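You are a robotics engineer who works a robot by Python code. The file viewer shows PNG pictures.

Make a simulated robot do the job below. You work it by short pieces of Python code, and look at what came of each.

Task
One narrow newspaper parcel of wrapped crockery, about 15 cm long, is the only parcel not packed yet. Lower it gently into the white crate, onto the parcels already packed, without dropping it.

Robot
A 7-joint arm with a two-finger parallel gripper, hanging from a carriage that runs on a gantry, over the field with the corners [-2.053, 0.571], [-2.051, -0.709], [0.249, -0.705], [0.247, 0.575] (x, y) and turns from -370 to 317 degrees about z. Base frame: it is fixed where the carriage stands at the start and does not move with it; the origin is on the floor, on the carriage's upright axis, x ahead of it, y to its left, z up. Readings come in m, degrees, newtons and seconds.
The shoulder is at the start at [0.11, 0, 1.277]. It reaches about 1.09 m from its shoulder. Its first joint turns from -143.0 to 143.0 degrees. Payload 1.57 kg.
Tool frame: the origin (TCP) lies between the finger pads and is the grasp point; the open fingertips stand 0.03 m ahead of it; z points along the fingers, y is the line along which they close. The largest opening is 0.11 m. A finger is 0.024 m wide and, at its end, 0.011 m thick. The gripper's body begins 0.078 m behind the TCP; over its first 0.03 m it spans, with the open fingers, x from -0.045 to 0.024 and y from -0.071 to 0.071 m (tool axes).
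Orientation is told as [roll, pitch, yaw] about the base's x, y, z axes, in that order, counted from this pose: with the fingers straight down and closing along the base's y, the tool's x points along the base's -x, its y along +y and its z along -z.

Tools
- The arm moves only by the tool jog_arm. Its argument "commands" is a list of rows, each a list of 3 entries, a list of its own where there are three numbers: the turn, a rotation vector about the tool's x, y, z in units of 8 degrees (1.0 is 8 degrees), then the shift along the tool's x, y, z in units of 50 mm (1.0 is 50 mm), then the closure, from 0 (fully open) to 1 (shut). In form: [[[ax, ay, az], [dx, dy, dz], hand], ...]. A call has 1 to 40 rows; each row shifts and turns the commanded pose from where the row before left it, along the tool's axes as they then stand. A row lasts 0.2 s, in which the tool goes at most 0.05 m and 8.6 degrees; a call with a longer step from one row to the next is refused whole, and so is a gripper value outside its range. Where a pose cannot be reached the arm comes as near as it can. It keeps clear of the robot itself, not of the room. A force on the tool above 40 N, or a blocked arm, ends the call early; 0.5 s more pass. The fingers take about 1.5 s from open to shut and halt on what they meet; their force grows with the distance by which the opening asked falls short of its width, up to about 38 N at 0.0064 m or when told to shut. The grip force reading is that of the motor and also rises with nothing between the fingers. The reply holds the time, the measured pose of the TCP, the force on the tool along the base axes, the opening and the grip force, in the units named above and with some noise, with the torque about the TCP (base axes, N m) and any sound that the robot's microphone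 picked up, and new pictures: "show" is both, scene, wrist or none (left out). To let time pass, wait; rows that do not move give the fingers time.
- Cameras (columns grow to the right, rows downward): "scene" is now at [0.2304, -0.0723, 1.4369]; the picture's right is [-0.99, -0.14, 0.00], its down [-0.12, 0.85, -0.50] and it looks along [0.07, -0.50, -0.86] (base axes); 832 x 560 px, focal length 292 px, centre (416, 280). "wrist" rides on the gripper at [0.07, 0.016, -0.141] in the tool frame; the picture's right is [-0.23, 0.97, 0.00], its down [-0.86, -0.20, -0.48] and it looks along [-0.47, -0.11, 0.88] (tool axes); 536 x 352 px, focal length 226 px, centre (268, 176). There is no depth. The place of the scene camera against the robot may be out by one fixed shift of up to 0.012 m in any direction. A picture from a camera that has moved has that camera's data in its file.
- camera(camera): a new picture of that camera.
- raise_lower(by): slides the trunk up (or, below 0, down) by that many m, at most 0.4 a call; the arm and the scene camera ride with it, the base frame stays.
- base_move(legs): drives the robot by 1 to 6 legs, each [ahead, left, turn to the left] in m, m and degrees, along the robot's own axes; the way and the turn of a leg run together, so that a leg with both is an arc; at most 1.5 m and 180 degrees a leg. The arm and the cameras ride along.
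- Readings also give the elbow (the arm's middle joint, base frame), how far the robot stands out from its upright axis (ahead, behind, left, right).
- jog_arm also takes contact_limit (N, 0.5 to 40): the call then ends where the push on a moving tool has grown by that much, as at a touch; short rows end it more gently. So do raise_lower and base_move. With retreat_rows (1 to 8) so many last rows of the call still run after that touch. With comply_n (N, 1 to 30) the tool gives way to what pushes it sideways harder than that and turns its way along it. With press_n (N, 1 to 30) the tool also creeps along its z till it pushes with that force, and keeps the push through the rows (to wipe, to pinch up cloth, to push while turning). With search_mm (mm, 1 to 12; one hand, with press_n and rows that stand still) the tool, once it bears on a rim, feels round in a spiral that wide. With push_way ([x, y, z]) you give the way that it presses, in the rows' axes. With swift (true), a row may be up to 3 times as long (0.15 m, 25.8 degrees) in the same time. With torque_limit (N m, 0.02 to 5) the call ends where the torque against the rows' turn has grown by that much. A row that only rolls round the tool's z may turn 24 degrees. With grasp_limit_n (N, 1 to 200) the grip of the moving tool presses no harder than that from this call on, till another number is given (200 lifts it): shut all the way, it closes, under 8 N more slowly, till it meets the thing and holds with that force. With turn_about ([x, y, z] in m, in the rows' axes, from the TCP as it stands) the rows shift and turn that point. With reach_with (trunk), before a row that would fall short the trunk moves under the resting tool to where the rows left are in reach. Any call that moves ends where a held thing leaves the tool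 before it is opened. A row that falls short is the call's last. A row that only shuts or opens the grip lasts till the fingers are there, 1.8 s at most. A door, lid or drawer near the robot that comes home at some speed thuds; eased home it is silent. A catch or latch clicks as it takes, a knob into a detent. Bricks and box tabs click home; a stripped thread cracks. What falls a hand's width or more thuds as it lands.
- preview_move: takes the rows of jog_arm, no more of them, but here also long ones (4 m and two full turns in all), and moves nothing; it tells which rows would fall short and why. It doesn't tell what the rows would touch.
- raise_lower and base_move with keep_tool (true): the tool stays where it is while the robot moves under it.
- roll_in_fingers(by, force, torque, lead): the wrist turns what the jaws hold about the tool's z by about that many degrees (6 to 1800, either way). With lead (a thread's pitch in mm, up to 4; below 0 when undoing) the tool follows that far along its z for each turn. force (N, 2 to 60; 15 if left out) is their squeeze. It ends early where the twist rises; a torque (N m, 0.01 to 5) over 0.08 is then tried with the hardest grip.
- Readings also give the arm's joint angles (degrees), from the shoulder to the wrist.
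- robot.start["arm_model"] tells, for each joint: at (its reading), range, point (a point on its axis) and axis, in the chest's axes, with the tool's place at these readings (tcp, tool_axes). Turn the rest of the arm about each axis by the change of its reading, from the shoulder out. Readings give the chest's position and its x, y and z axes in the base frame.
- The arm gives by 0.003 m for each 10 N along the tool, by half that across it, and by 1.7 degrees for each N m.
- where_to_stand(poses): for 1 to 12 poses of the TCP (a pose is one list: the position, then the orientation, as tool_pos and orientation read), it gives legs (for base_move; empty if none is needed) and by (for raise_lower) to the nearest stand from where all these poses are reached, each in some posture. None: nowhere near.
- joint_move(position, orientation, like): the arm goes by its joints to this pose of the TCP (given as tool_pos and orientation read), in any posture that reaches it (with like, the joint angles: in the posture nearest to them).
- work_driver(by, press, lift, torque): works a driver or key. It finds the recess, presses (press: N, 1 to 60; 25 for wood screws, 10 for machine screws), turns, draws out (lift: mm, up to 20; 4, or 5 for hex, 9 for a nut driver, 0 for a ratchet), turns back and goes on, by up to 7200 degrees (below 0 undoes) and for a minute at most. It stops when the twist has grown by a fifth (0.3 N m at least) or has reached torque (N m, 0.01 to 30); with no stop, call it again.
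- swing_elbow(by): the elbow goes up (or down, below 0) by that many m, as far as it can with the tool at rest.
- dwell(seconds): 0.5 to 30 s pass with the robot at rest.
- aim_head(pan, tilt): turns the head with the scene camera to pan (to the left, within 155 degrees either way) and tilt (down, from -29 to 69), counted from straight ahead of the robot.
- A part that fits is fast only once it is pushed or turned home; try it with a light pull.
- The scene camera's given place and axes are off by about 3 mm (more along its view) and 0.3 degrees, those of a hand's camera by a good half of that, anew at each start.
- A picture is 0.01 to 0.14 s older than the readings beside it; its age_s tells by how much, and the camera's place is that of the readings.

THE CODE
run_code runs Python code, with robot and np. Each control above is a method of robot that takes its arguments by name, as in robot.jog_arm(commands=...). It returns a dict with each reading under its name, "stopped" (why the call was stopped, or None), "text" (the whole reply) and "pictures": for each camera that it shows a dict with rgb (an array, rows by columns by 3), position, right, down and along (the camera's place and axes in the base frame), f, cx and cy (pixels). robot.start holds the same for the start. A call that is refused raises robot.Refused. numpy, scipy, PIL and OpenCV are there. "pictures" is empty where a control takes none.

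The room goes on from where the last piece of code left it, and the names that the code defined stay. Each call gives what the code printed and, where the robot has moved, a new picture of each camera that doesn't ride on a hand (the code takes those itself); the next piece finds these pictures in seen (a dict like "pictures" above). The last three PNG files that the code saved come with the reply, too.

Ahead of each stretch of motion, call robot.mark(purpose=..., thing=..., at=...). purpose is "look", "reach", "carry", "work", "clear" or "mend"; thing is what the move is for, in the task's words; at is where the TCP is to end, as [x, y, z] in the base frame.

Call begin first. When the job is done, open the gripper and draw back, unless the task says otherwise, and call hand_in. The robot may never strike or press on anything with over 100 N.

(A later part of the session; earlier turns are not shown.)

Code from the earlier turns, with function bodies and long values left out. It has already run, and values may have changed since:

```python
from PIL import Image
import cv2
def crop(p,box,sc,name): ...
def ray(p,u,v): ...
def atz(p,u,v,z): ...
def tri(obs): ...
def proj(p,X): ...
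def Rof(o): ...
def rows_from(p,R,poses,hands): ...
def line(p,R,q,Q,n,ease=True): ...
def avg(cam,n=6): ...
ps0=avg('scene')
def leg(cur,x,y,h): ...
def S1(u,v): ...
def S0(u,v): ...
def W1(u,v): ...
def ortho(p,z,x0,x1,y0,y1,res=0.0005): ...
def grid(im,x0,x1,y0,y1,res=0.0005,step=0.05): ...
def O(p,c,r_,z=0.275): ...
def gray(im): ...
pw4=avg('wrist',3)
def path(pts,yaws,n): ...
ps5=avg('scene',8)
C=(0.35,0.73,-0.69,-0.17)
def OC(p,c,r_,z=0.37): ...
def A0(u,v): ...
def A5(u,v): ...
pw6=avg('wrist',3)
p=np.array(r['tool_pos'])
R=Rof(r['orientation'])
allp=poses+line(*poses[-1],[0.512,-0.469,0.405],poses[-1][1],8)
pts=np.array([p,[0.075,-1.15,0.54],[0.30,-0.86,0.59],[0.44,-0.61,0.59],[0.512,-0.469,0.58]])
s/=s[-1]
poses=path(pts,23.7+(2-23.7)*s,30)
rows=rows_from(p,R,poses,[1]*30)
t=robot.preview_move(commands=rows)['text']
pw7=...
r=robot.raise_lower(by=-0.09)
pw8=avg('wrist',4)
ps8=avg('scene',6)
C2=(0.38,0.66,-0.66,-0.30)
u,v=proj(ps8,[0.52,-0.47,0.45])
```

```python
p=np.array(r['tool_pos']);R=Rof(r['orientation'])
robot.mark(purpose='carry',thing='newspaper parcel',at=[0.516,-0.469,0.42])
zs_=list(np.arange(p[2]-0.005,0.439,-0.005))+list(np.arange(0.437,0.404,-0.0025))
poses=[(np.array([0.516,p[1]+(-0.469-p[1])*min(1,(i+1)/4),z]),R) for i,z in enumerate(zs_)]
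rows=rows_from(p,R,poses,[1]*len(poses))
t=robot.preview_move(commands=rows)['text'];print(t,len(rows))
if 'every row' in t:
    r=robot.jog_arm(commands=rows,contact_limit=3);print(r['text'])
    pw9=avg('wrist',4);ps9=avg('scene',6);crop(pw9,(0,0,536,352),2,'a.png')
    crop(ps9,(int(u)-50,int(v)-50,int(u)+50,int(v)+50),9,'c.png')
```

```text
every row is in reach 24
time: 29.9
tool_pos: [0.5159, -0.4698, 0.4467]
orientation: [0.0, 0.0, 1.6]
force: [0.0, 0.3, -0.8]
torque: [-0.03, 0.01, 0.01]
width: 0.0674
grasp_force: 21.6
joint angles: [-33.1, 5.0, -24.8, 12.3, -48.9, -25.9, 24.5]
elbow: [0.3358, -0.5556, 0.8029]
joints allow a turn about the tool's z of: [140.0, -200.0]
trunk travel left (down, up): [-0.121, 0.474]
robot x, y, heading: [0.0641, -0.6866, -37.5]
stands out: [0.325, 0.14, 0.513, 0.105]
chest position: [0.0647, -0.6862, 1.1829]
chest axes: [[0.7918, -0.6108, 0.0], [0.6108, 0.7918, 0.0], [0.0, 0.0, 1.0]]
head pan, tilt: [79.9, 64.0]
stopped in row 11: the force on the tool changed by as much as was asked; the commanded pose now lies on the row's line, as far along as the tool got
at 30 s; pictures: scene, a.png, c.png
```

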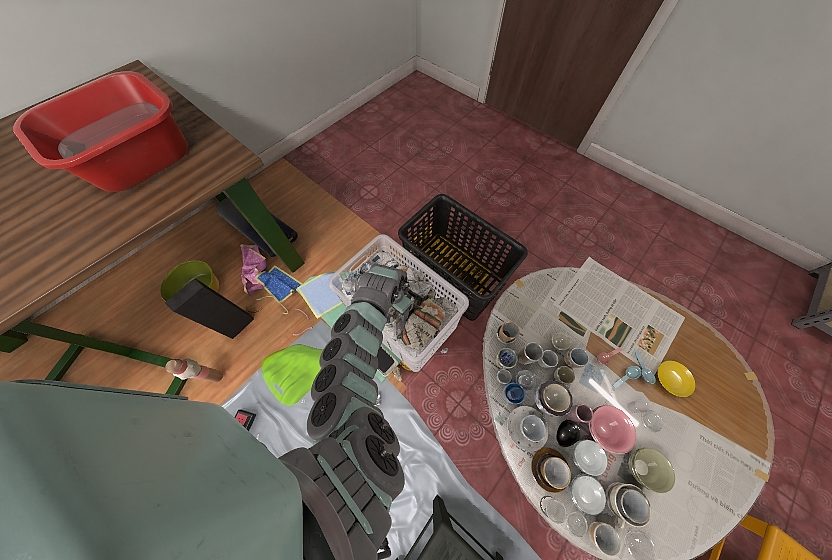

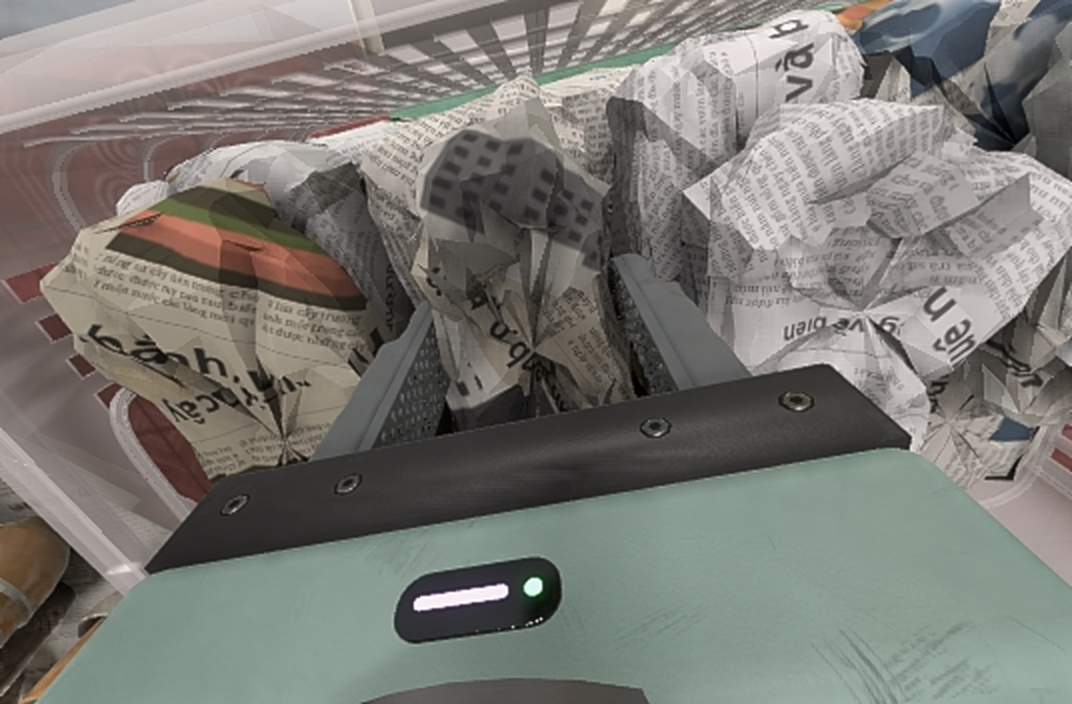

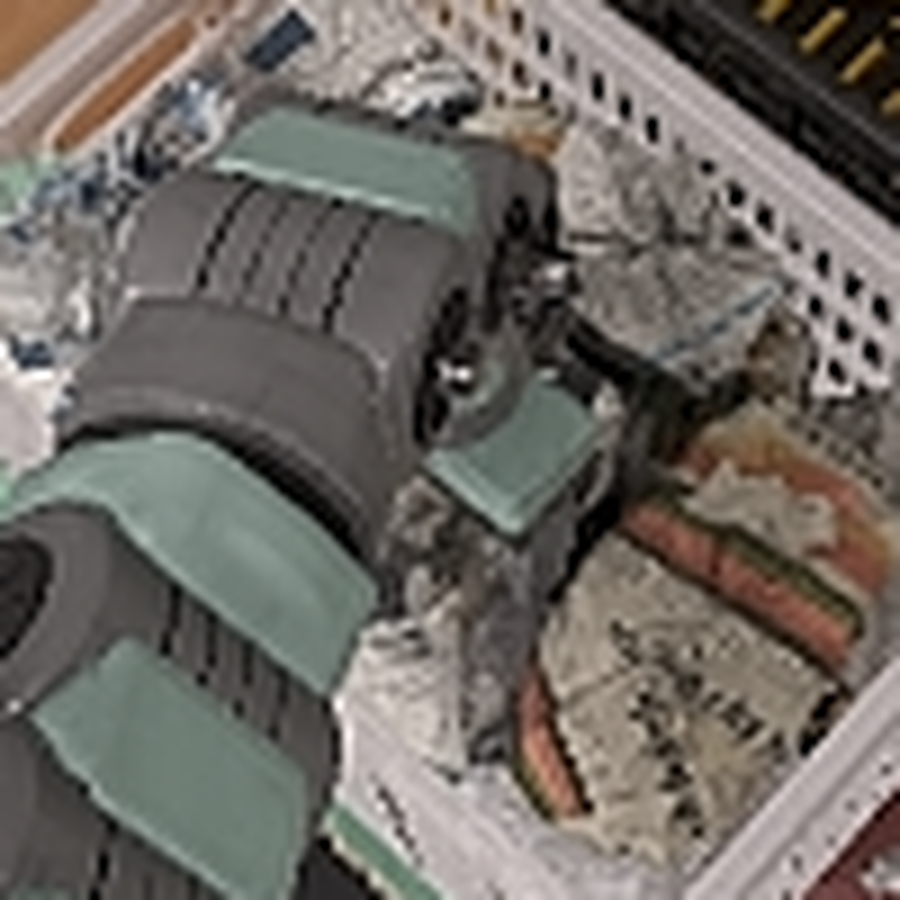

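```python
d=robot.dwell(seconds=1.0);print(d['force'],d['torque'],d['tool_pos'])
def sweep(pa,pb,uv,zs,h=7):
    out=[]
    U,V=np.meshgrid(np.arange(uv[0]-h,uv[0]+h+1),np.arange(uv[1]-h,uv[1]+h+1))
    ga,gb=gray(pa['rgb']),gray(pb['rgb'])
    A=cv2.GaussianBlur(ga,(0,0),0.7)[V,U]
    D=np.array(pa['along'])+((U+0.5-pa['cx'])/pa['f'])[...,None]*pa['right']+((V+0.5-pa['cy'])/pa['f'])[...,None]*pa['down']
    for z in zs:
        P=pa['position']+D*((z-pa['position'][2])/D[...,2:3])
        q=proj(pb,P).astype('float32')-0.5
        Bm=cv2.remap(gb,q[...,0],q[...,1],cv2.INTER_LINEAR)
        out.append(np.corrcoef(A.ravel(),Bm.ravel())[0,1])
    i=np.nanargmax(out);return atz(pa,*uv,zs[i]).round(3),round(out[i],2)
for uv in [(395,30),(375,40),(340,30),(312,55),(295,45),(195,70),(198,100),(185,85),(140,80),(350,97),(400,165),(175,145),(130,190),(185,172),(160,125)]:
    print(uv,sweep(pw9,pw8,uv,np.arange(0.33,0.47,0.001)),sweep(pw9,pw7,uv,np.arange(0.33,0.47,0.001)))
print(np.abs(pw9['rgb'].astype(float)-pw8['rgb'])[70:190,225:295].mean(), cv2.phaseCorrelate(gray(pw9['rgb'])[70:190,225:295],gray(pw4['rgb'])[70:190,225:295]))
Image.fromarray(np.hstack([grid(ortho(q,0.42,*C),*C) for q in (ps5,ps9)])).save('b.png')
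crop(pw9,(150,20,400,220),5,'a.png')
```

```text
[-0.2, 0.0, -1.1] [0.0, -0.01, 0.03] [0.5155, -0.4698, 0.4467]
(395, 30) (array([ 0.45 , -0.356,  0.378]), np.float64(0.97)) (array([ 0.449, -0.363,  0.392]), np.float64(0.69))
(375, 40) (array([ 0.453, -0.373,  0.381]), np.float64(0.88)) (array([ 0.453, -0.378,  0.395]), np.float64(0.79))
(340, 30) (array([ 0.441, -0.395,  0.365]), np.float64(0.88)) (array([ 0.441, -0.399,  0.38 ]), np.float64(0.84))
(312, 55) (array([ 0.456, -0.413,  0.33 ]), np.float64(0.88)) (array([ 0.454, -0.423,  0.385]), np.float64(0.8))
(295, 45) (array([ 0.444, -0.429,  0.334]), np.float64(0.87)) (array([ 0.444, -0.432,  0.362]), np.float64(0.83))
(195, 70) (array([ 0.446, -0.533,  0.33 ]), np.float64(0.76)) (array([ 0.445, -0.527,  0.349]), np.float64(0.45))
(198, 100) (array([ 0.459, -0.494,  0.469]), np.float64(0.27)) (array([ 0.468, -0.521,  0.387]), np.float64(0.7))
(185, 85) (array([ 0.453, -0.516,  0.419]), np.float64(0.93)) (array([ 0.457, -0.547,  0.333]), np.float64(0.72))
(140, 80) (array([ 0.444, -0.55 ,  0.41 ]), np.float64(0.89)) (array([ 0.444, -0.557,  0.397]), np.float64(0.85))
(350, 97) (array([ 0.486, -0.402,  0.41 ]), np.float64(0.72)) (array([ 0.482, -0.407,  0.425]), np.float64(0.83))
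(400, 165) (array([ 0.529, -0.381,  0.447]), np.float64(0.47)) (array([ 0.529, -0.381,  0.447]), np.float64(0.65))
(175, 145) (array([ 0.488, -0.532,  0.436]), np.float64(0.91)) (array([ 0.479, -0.515,  0.469]), np.float64(0.44))
(130, 190) (array([ 0.506, -0.563,  0.458]), np.float64(0.93)) (array([ 0.508, -0.567,  0.453]), np.float64(0.83))
(185, 172) (array([ 0.502, -0.523,  0.454]), np.float64(0.49)) (array([ 0.527, -0.554,  0.395]), np.float64(0.36))
(160, 125) (array([ 0.474, -0.54 ,  0.428]), np.float64(0.7)) (array([ 0.475, -0.544,  0.421]), np.float64(0.53))
3.6299603174603177 ((0.10120470513930968, -0.02324451418594009), 0.717862445336801)
at 31 s; pictures: scene, b.png, a.png
```

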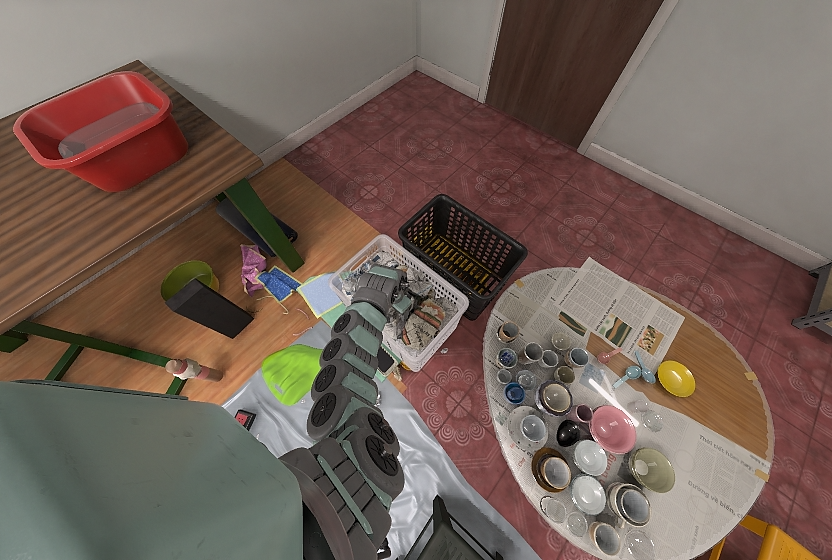

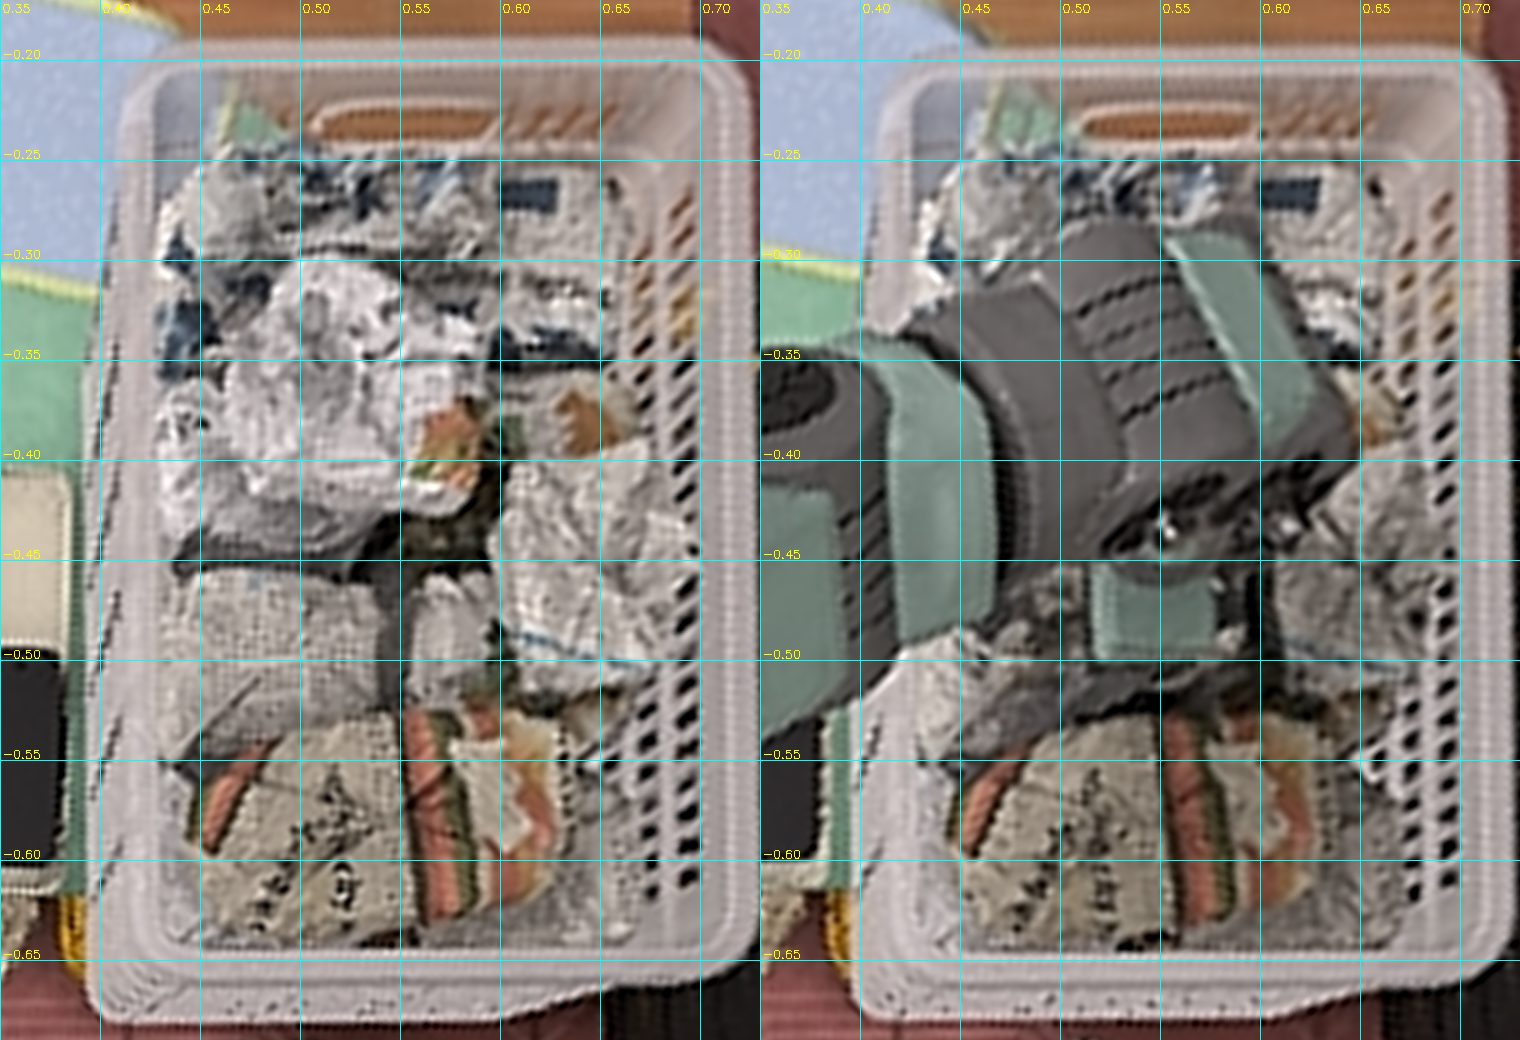

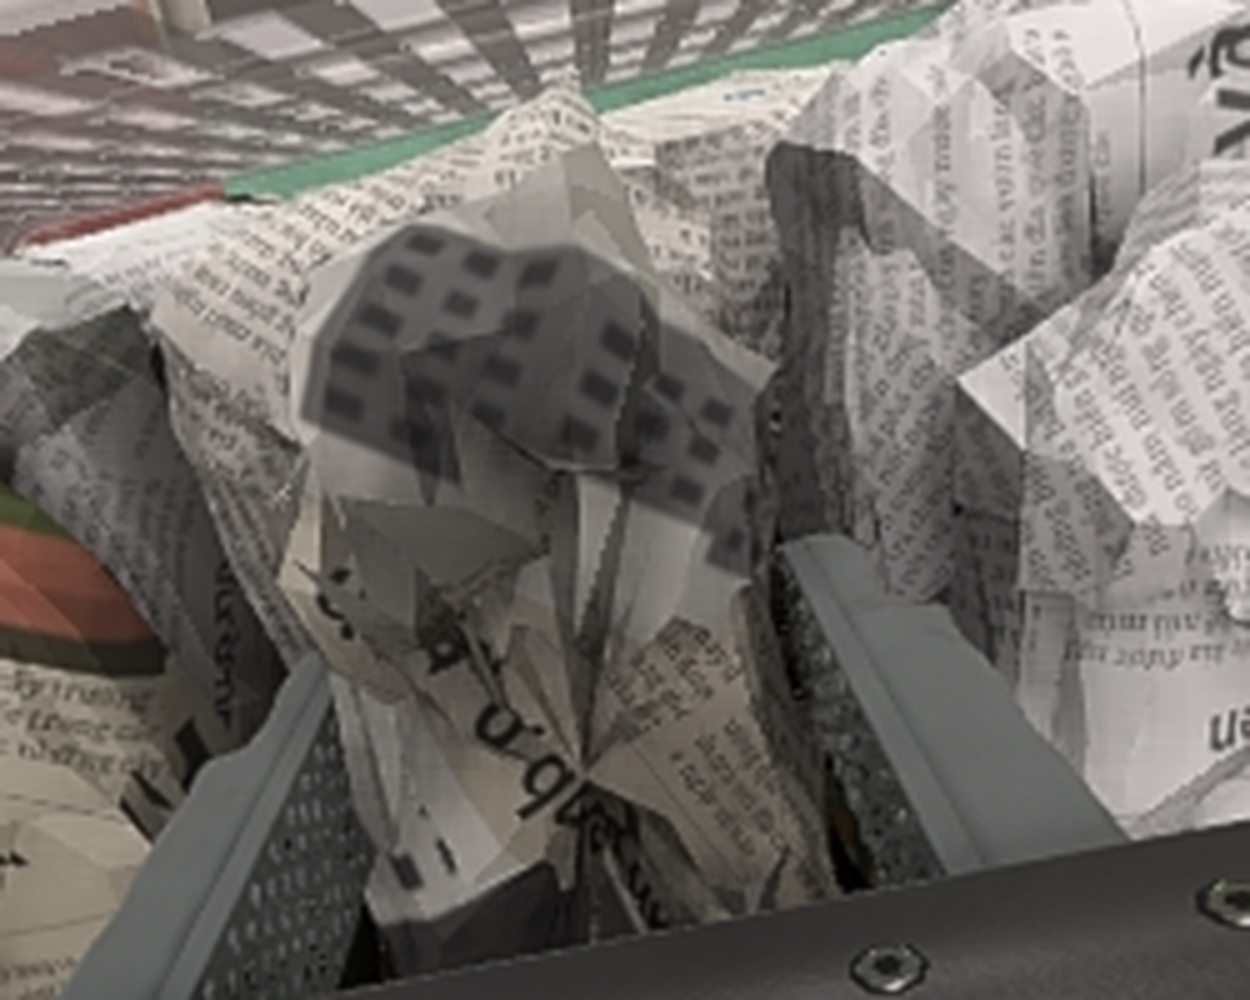

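```python
d0=robot.dwell(seconds=1.5);print(d0['force'],d0['torque'],d0['tool_pos'])
robot.mark(purpose='carry',thing='newspaper parcel',at=[0.516,-0.470,0.445])
r=robot.jog_arm(commands=[[[0,0,0],[0,0,0.013],1]]*2+[[[0,0,0],[0,0,0],1]]*3);print(r['text'])
d1=robot.dwell(seconds=1.5);print(d1['force'],d1['torque'],d1['tool_pos'])
```

```text
[0.2, 0.4, -0.5] [0.0, 0.02, 0.02] [0.5155, -0.4698, 0.4467]
time: 33.4
tool_pos: [0.5157, -0.4693, 0.4464]
orientation: [0.1, 0.0, 1.6]
force: [-1.5, -0.2, 2.4]
mean force: [-0.44, -0.43, 2.79]
torque: [0.01, 0.01, 0.04]
width: 0.0674
grasp_force: 22.2
joint angles: [-33.0, 5.0, -24.8, 12.2, -48.9, -25.9, 24.7]
elbow: [0.3358, -0.5556, 0.8029]
joints allow a turn about the tool's z of: [140.0, -200.0]
trunk travel left (down, up): [-0.121, 0.474]
robot x, y, heading: [0.064, -0.6866, -37.5]
stands out: [0.324, 0.14, 0.513, 0.105]
chest position: [0.0646, -0.6862, 1.183]
chest axes: [[0.7918, -0.6108, 0.0], [0.6108, 0.7918, 0.0], [0.0, 0.0, 1.0]]
head pan, tilt: [79.9, 64.0]
[-1.5, -0.4, 2.4] [0.01, -0.02, -0.02] [0.5158, -0.4693, 0.4464]
at 35 s; pictures: scene
```

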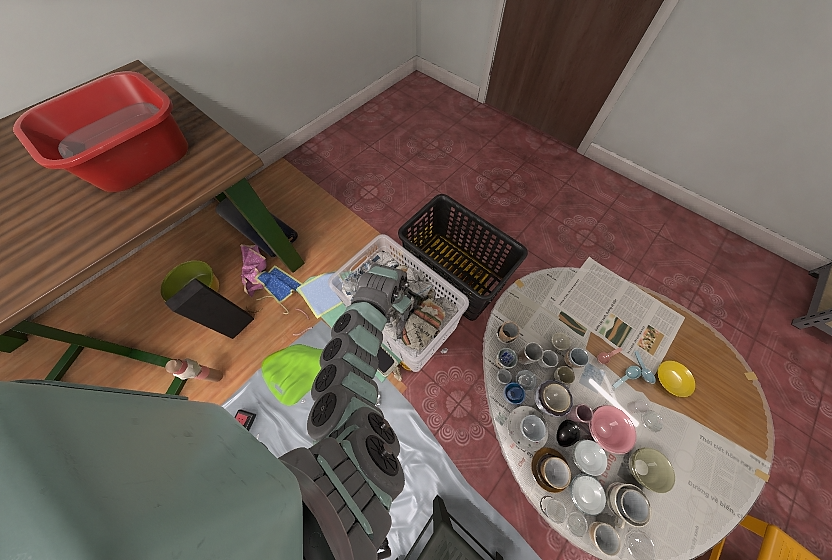

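```python
robot.mark(purpose='clear',thing='newspaper parcel',at=[0.516,-0.469,0.446])
r=robot.jog_arm(commands=[[[0,0,0],[0,0,0],0.265]]*3);print(r['text'])
pw10=avg('wrist',4);ps10=avg('scene',4);crop(pw10,(0,0,536,352),2,'a.png')
```

```text
time: 36.5
tool_pos: [0.5159, -0.4695, 0.4465]
orientation: [0.1, 0.0, 1.6]
force: [0.3, -0.4, -0.1]
mean force: [0.11, -0.3, 0.02]
torque: [-0.01, 0.05, -0.01]
width: 0.0812
grasp_force: 0.0
joint angles: [-33.1, 5.0, -24.8, 12.2, -48.9, -25.9, 24.7]
elbow: [0.3358, -0.5556, 0.8029]
joints allow a turn about the tool's z of: [140.0, -200.0]
trunk travel left (down, up): [-0.121, 0.474]
robot x, y, heading: [0.0641, -0.6866, -37.5]
stands out: [0.325, 0.14, 0.513, 0.105]
chest position: [0.0647, -0.6863, 1.183]
chest axes: [[0.7918, -0.6108, 0.0001], [0.6108, 0.7918, -0.0001], [0.0, 0.0001, 1.0]]
head pan, tilt: [79.9, 64.0]
at 37 s; pictures: scene, a.png
```

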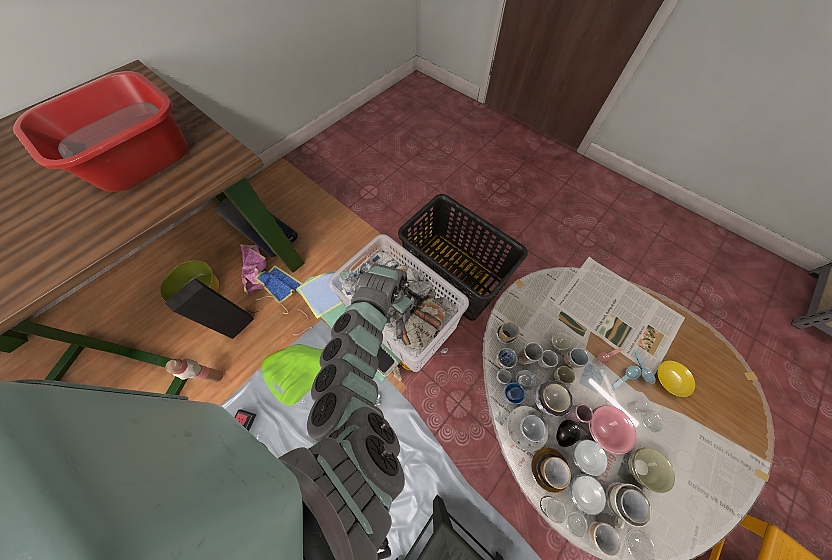

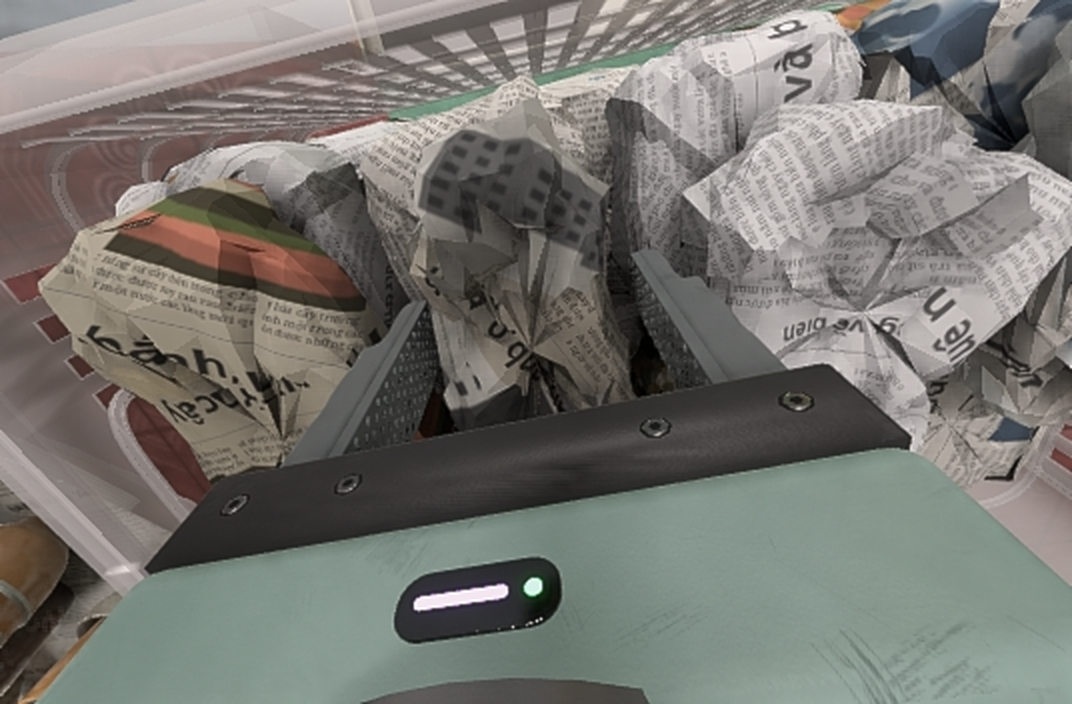

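```python
p=np.array(r['tool_pos']);R=Rof(r['orientation'])
q=p+[0,0,0.19]
poses=line(p,R,q,R,12)
rows=rows_from(p,R,poses,[0.265 if x[0][2]<0.53 else 0 for x in poses])
t=robot.preview_move(commands=rows)['text'];print(t)
if 'every row' in t:
    robot.mark(purpose='clear',thing='newspaper parcel',at=q.tolist())
    r=robot.jog_arm(commands=rows);print(r['text'])
    pw11=avg('wrist',4);ps11=avg('scene',6);crop(pw11,(0,0,536,352),2,'a.png')
    crop(ps11,(320,220,480,380),6,'b.png')
```

```text
every row is in reach
time: 39.2
tool_pos: [0.5149, -0.4686, 0.6351]
orientation: [0.1, 0.2, 1.5]
force: [0.2, -0.1, 0.1]
torque: [0.03, 0.01, 0.01]
width: 0.1099
grasp_force: 0.0
joint angles: [-53.2, 5.6, -31.6, 24.2, -65.2, -36.6, 7.6]
elbow: [0.2993, -0.5044, 0.8955]
joints allow a turn about the tool's z of: [160.0, -180.0]
trunk travel left (down, up): [-0.121, 0.474]
robot x, y, heading: [0.0641, -0.6866, -37.5]
stands out: [0.324, 0.14, 0.515, 0.106]
chest position: [0.0647, -0.6861, 1.183]
chest axes: [[0.7918, -0.6108, 0.0], [0.6108, 0.7918, 0.0], [0.0, 0.0, 1.0]]
head pan, tilt: [79.9, 64.0]
at 39 s; pictures: scene, a.png, b.png
```

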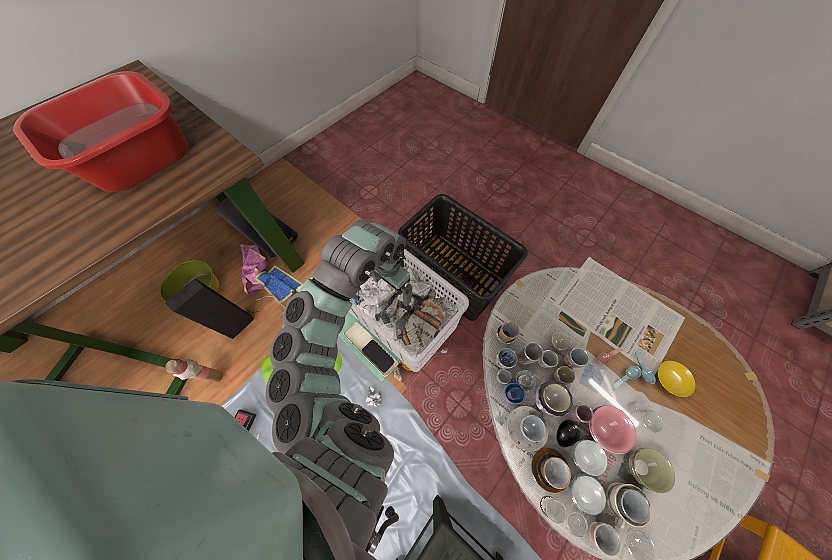

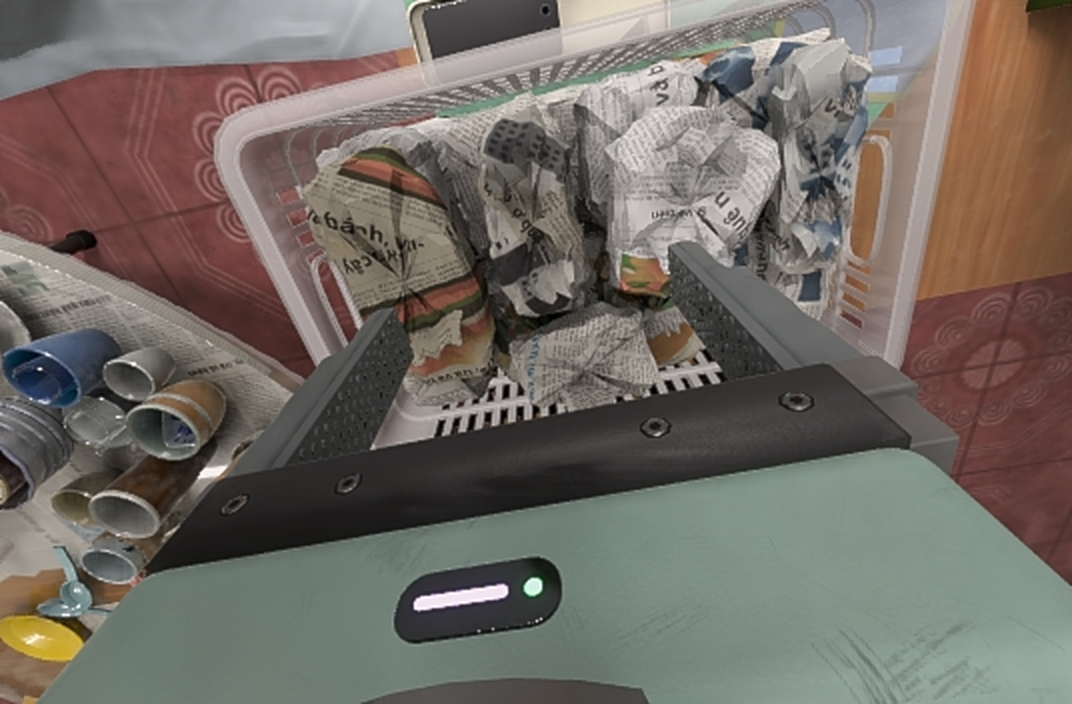

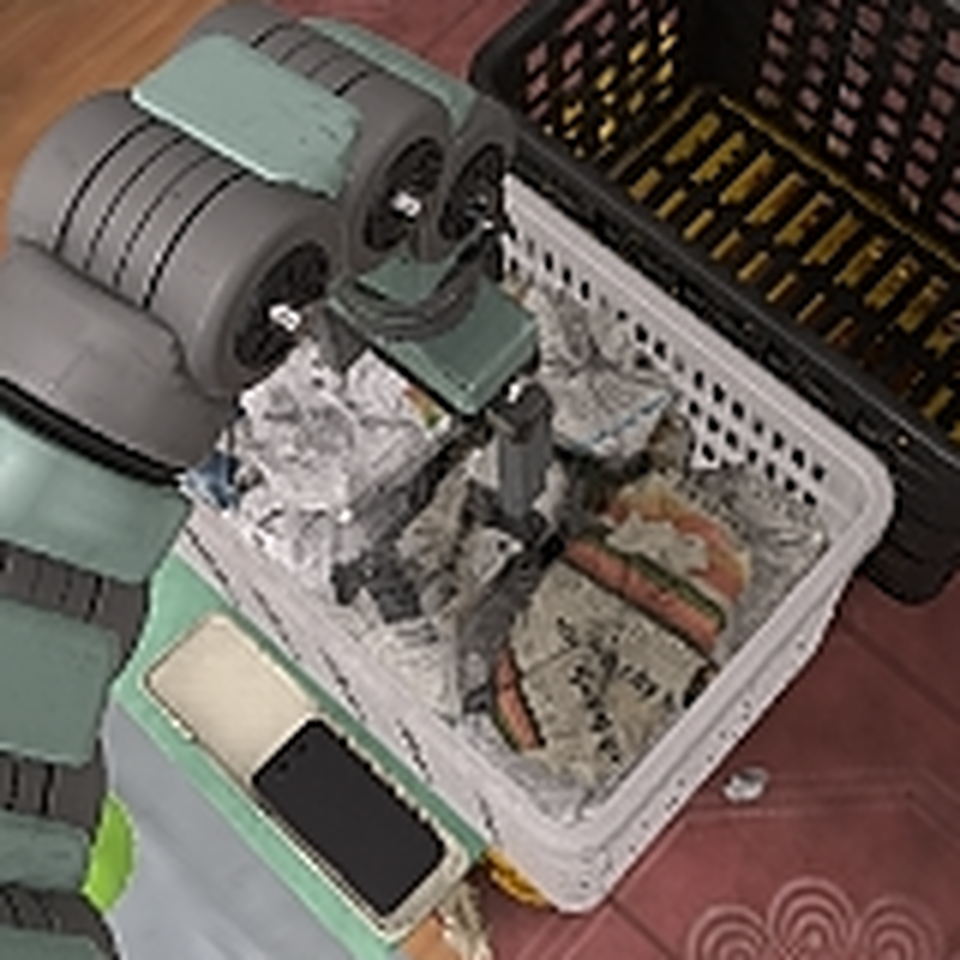

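Request:
hand_in()

```text
Handed in.
```

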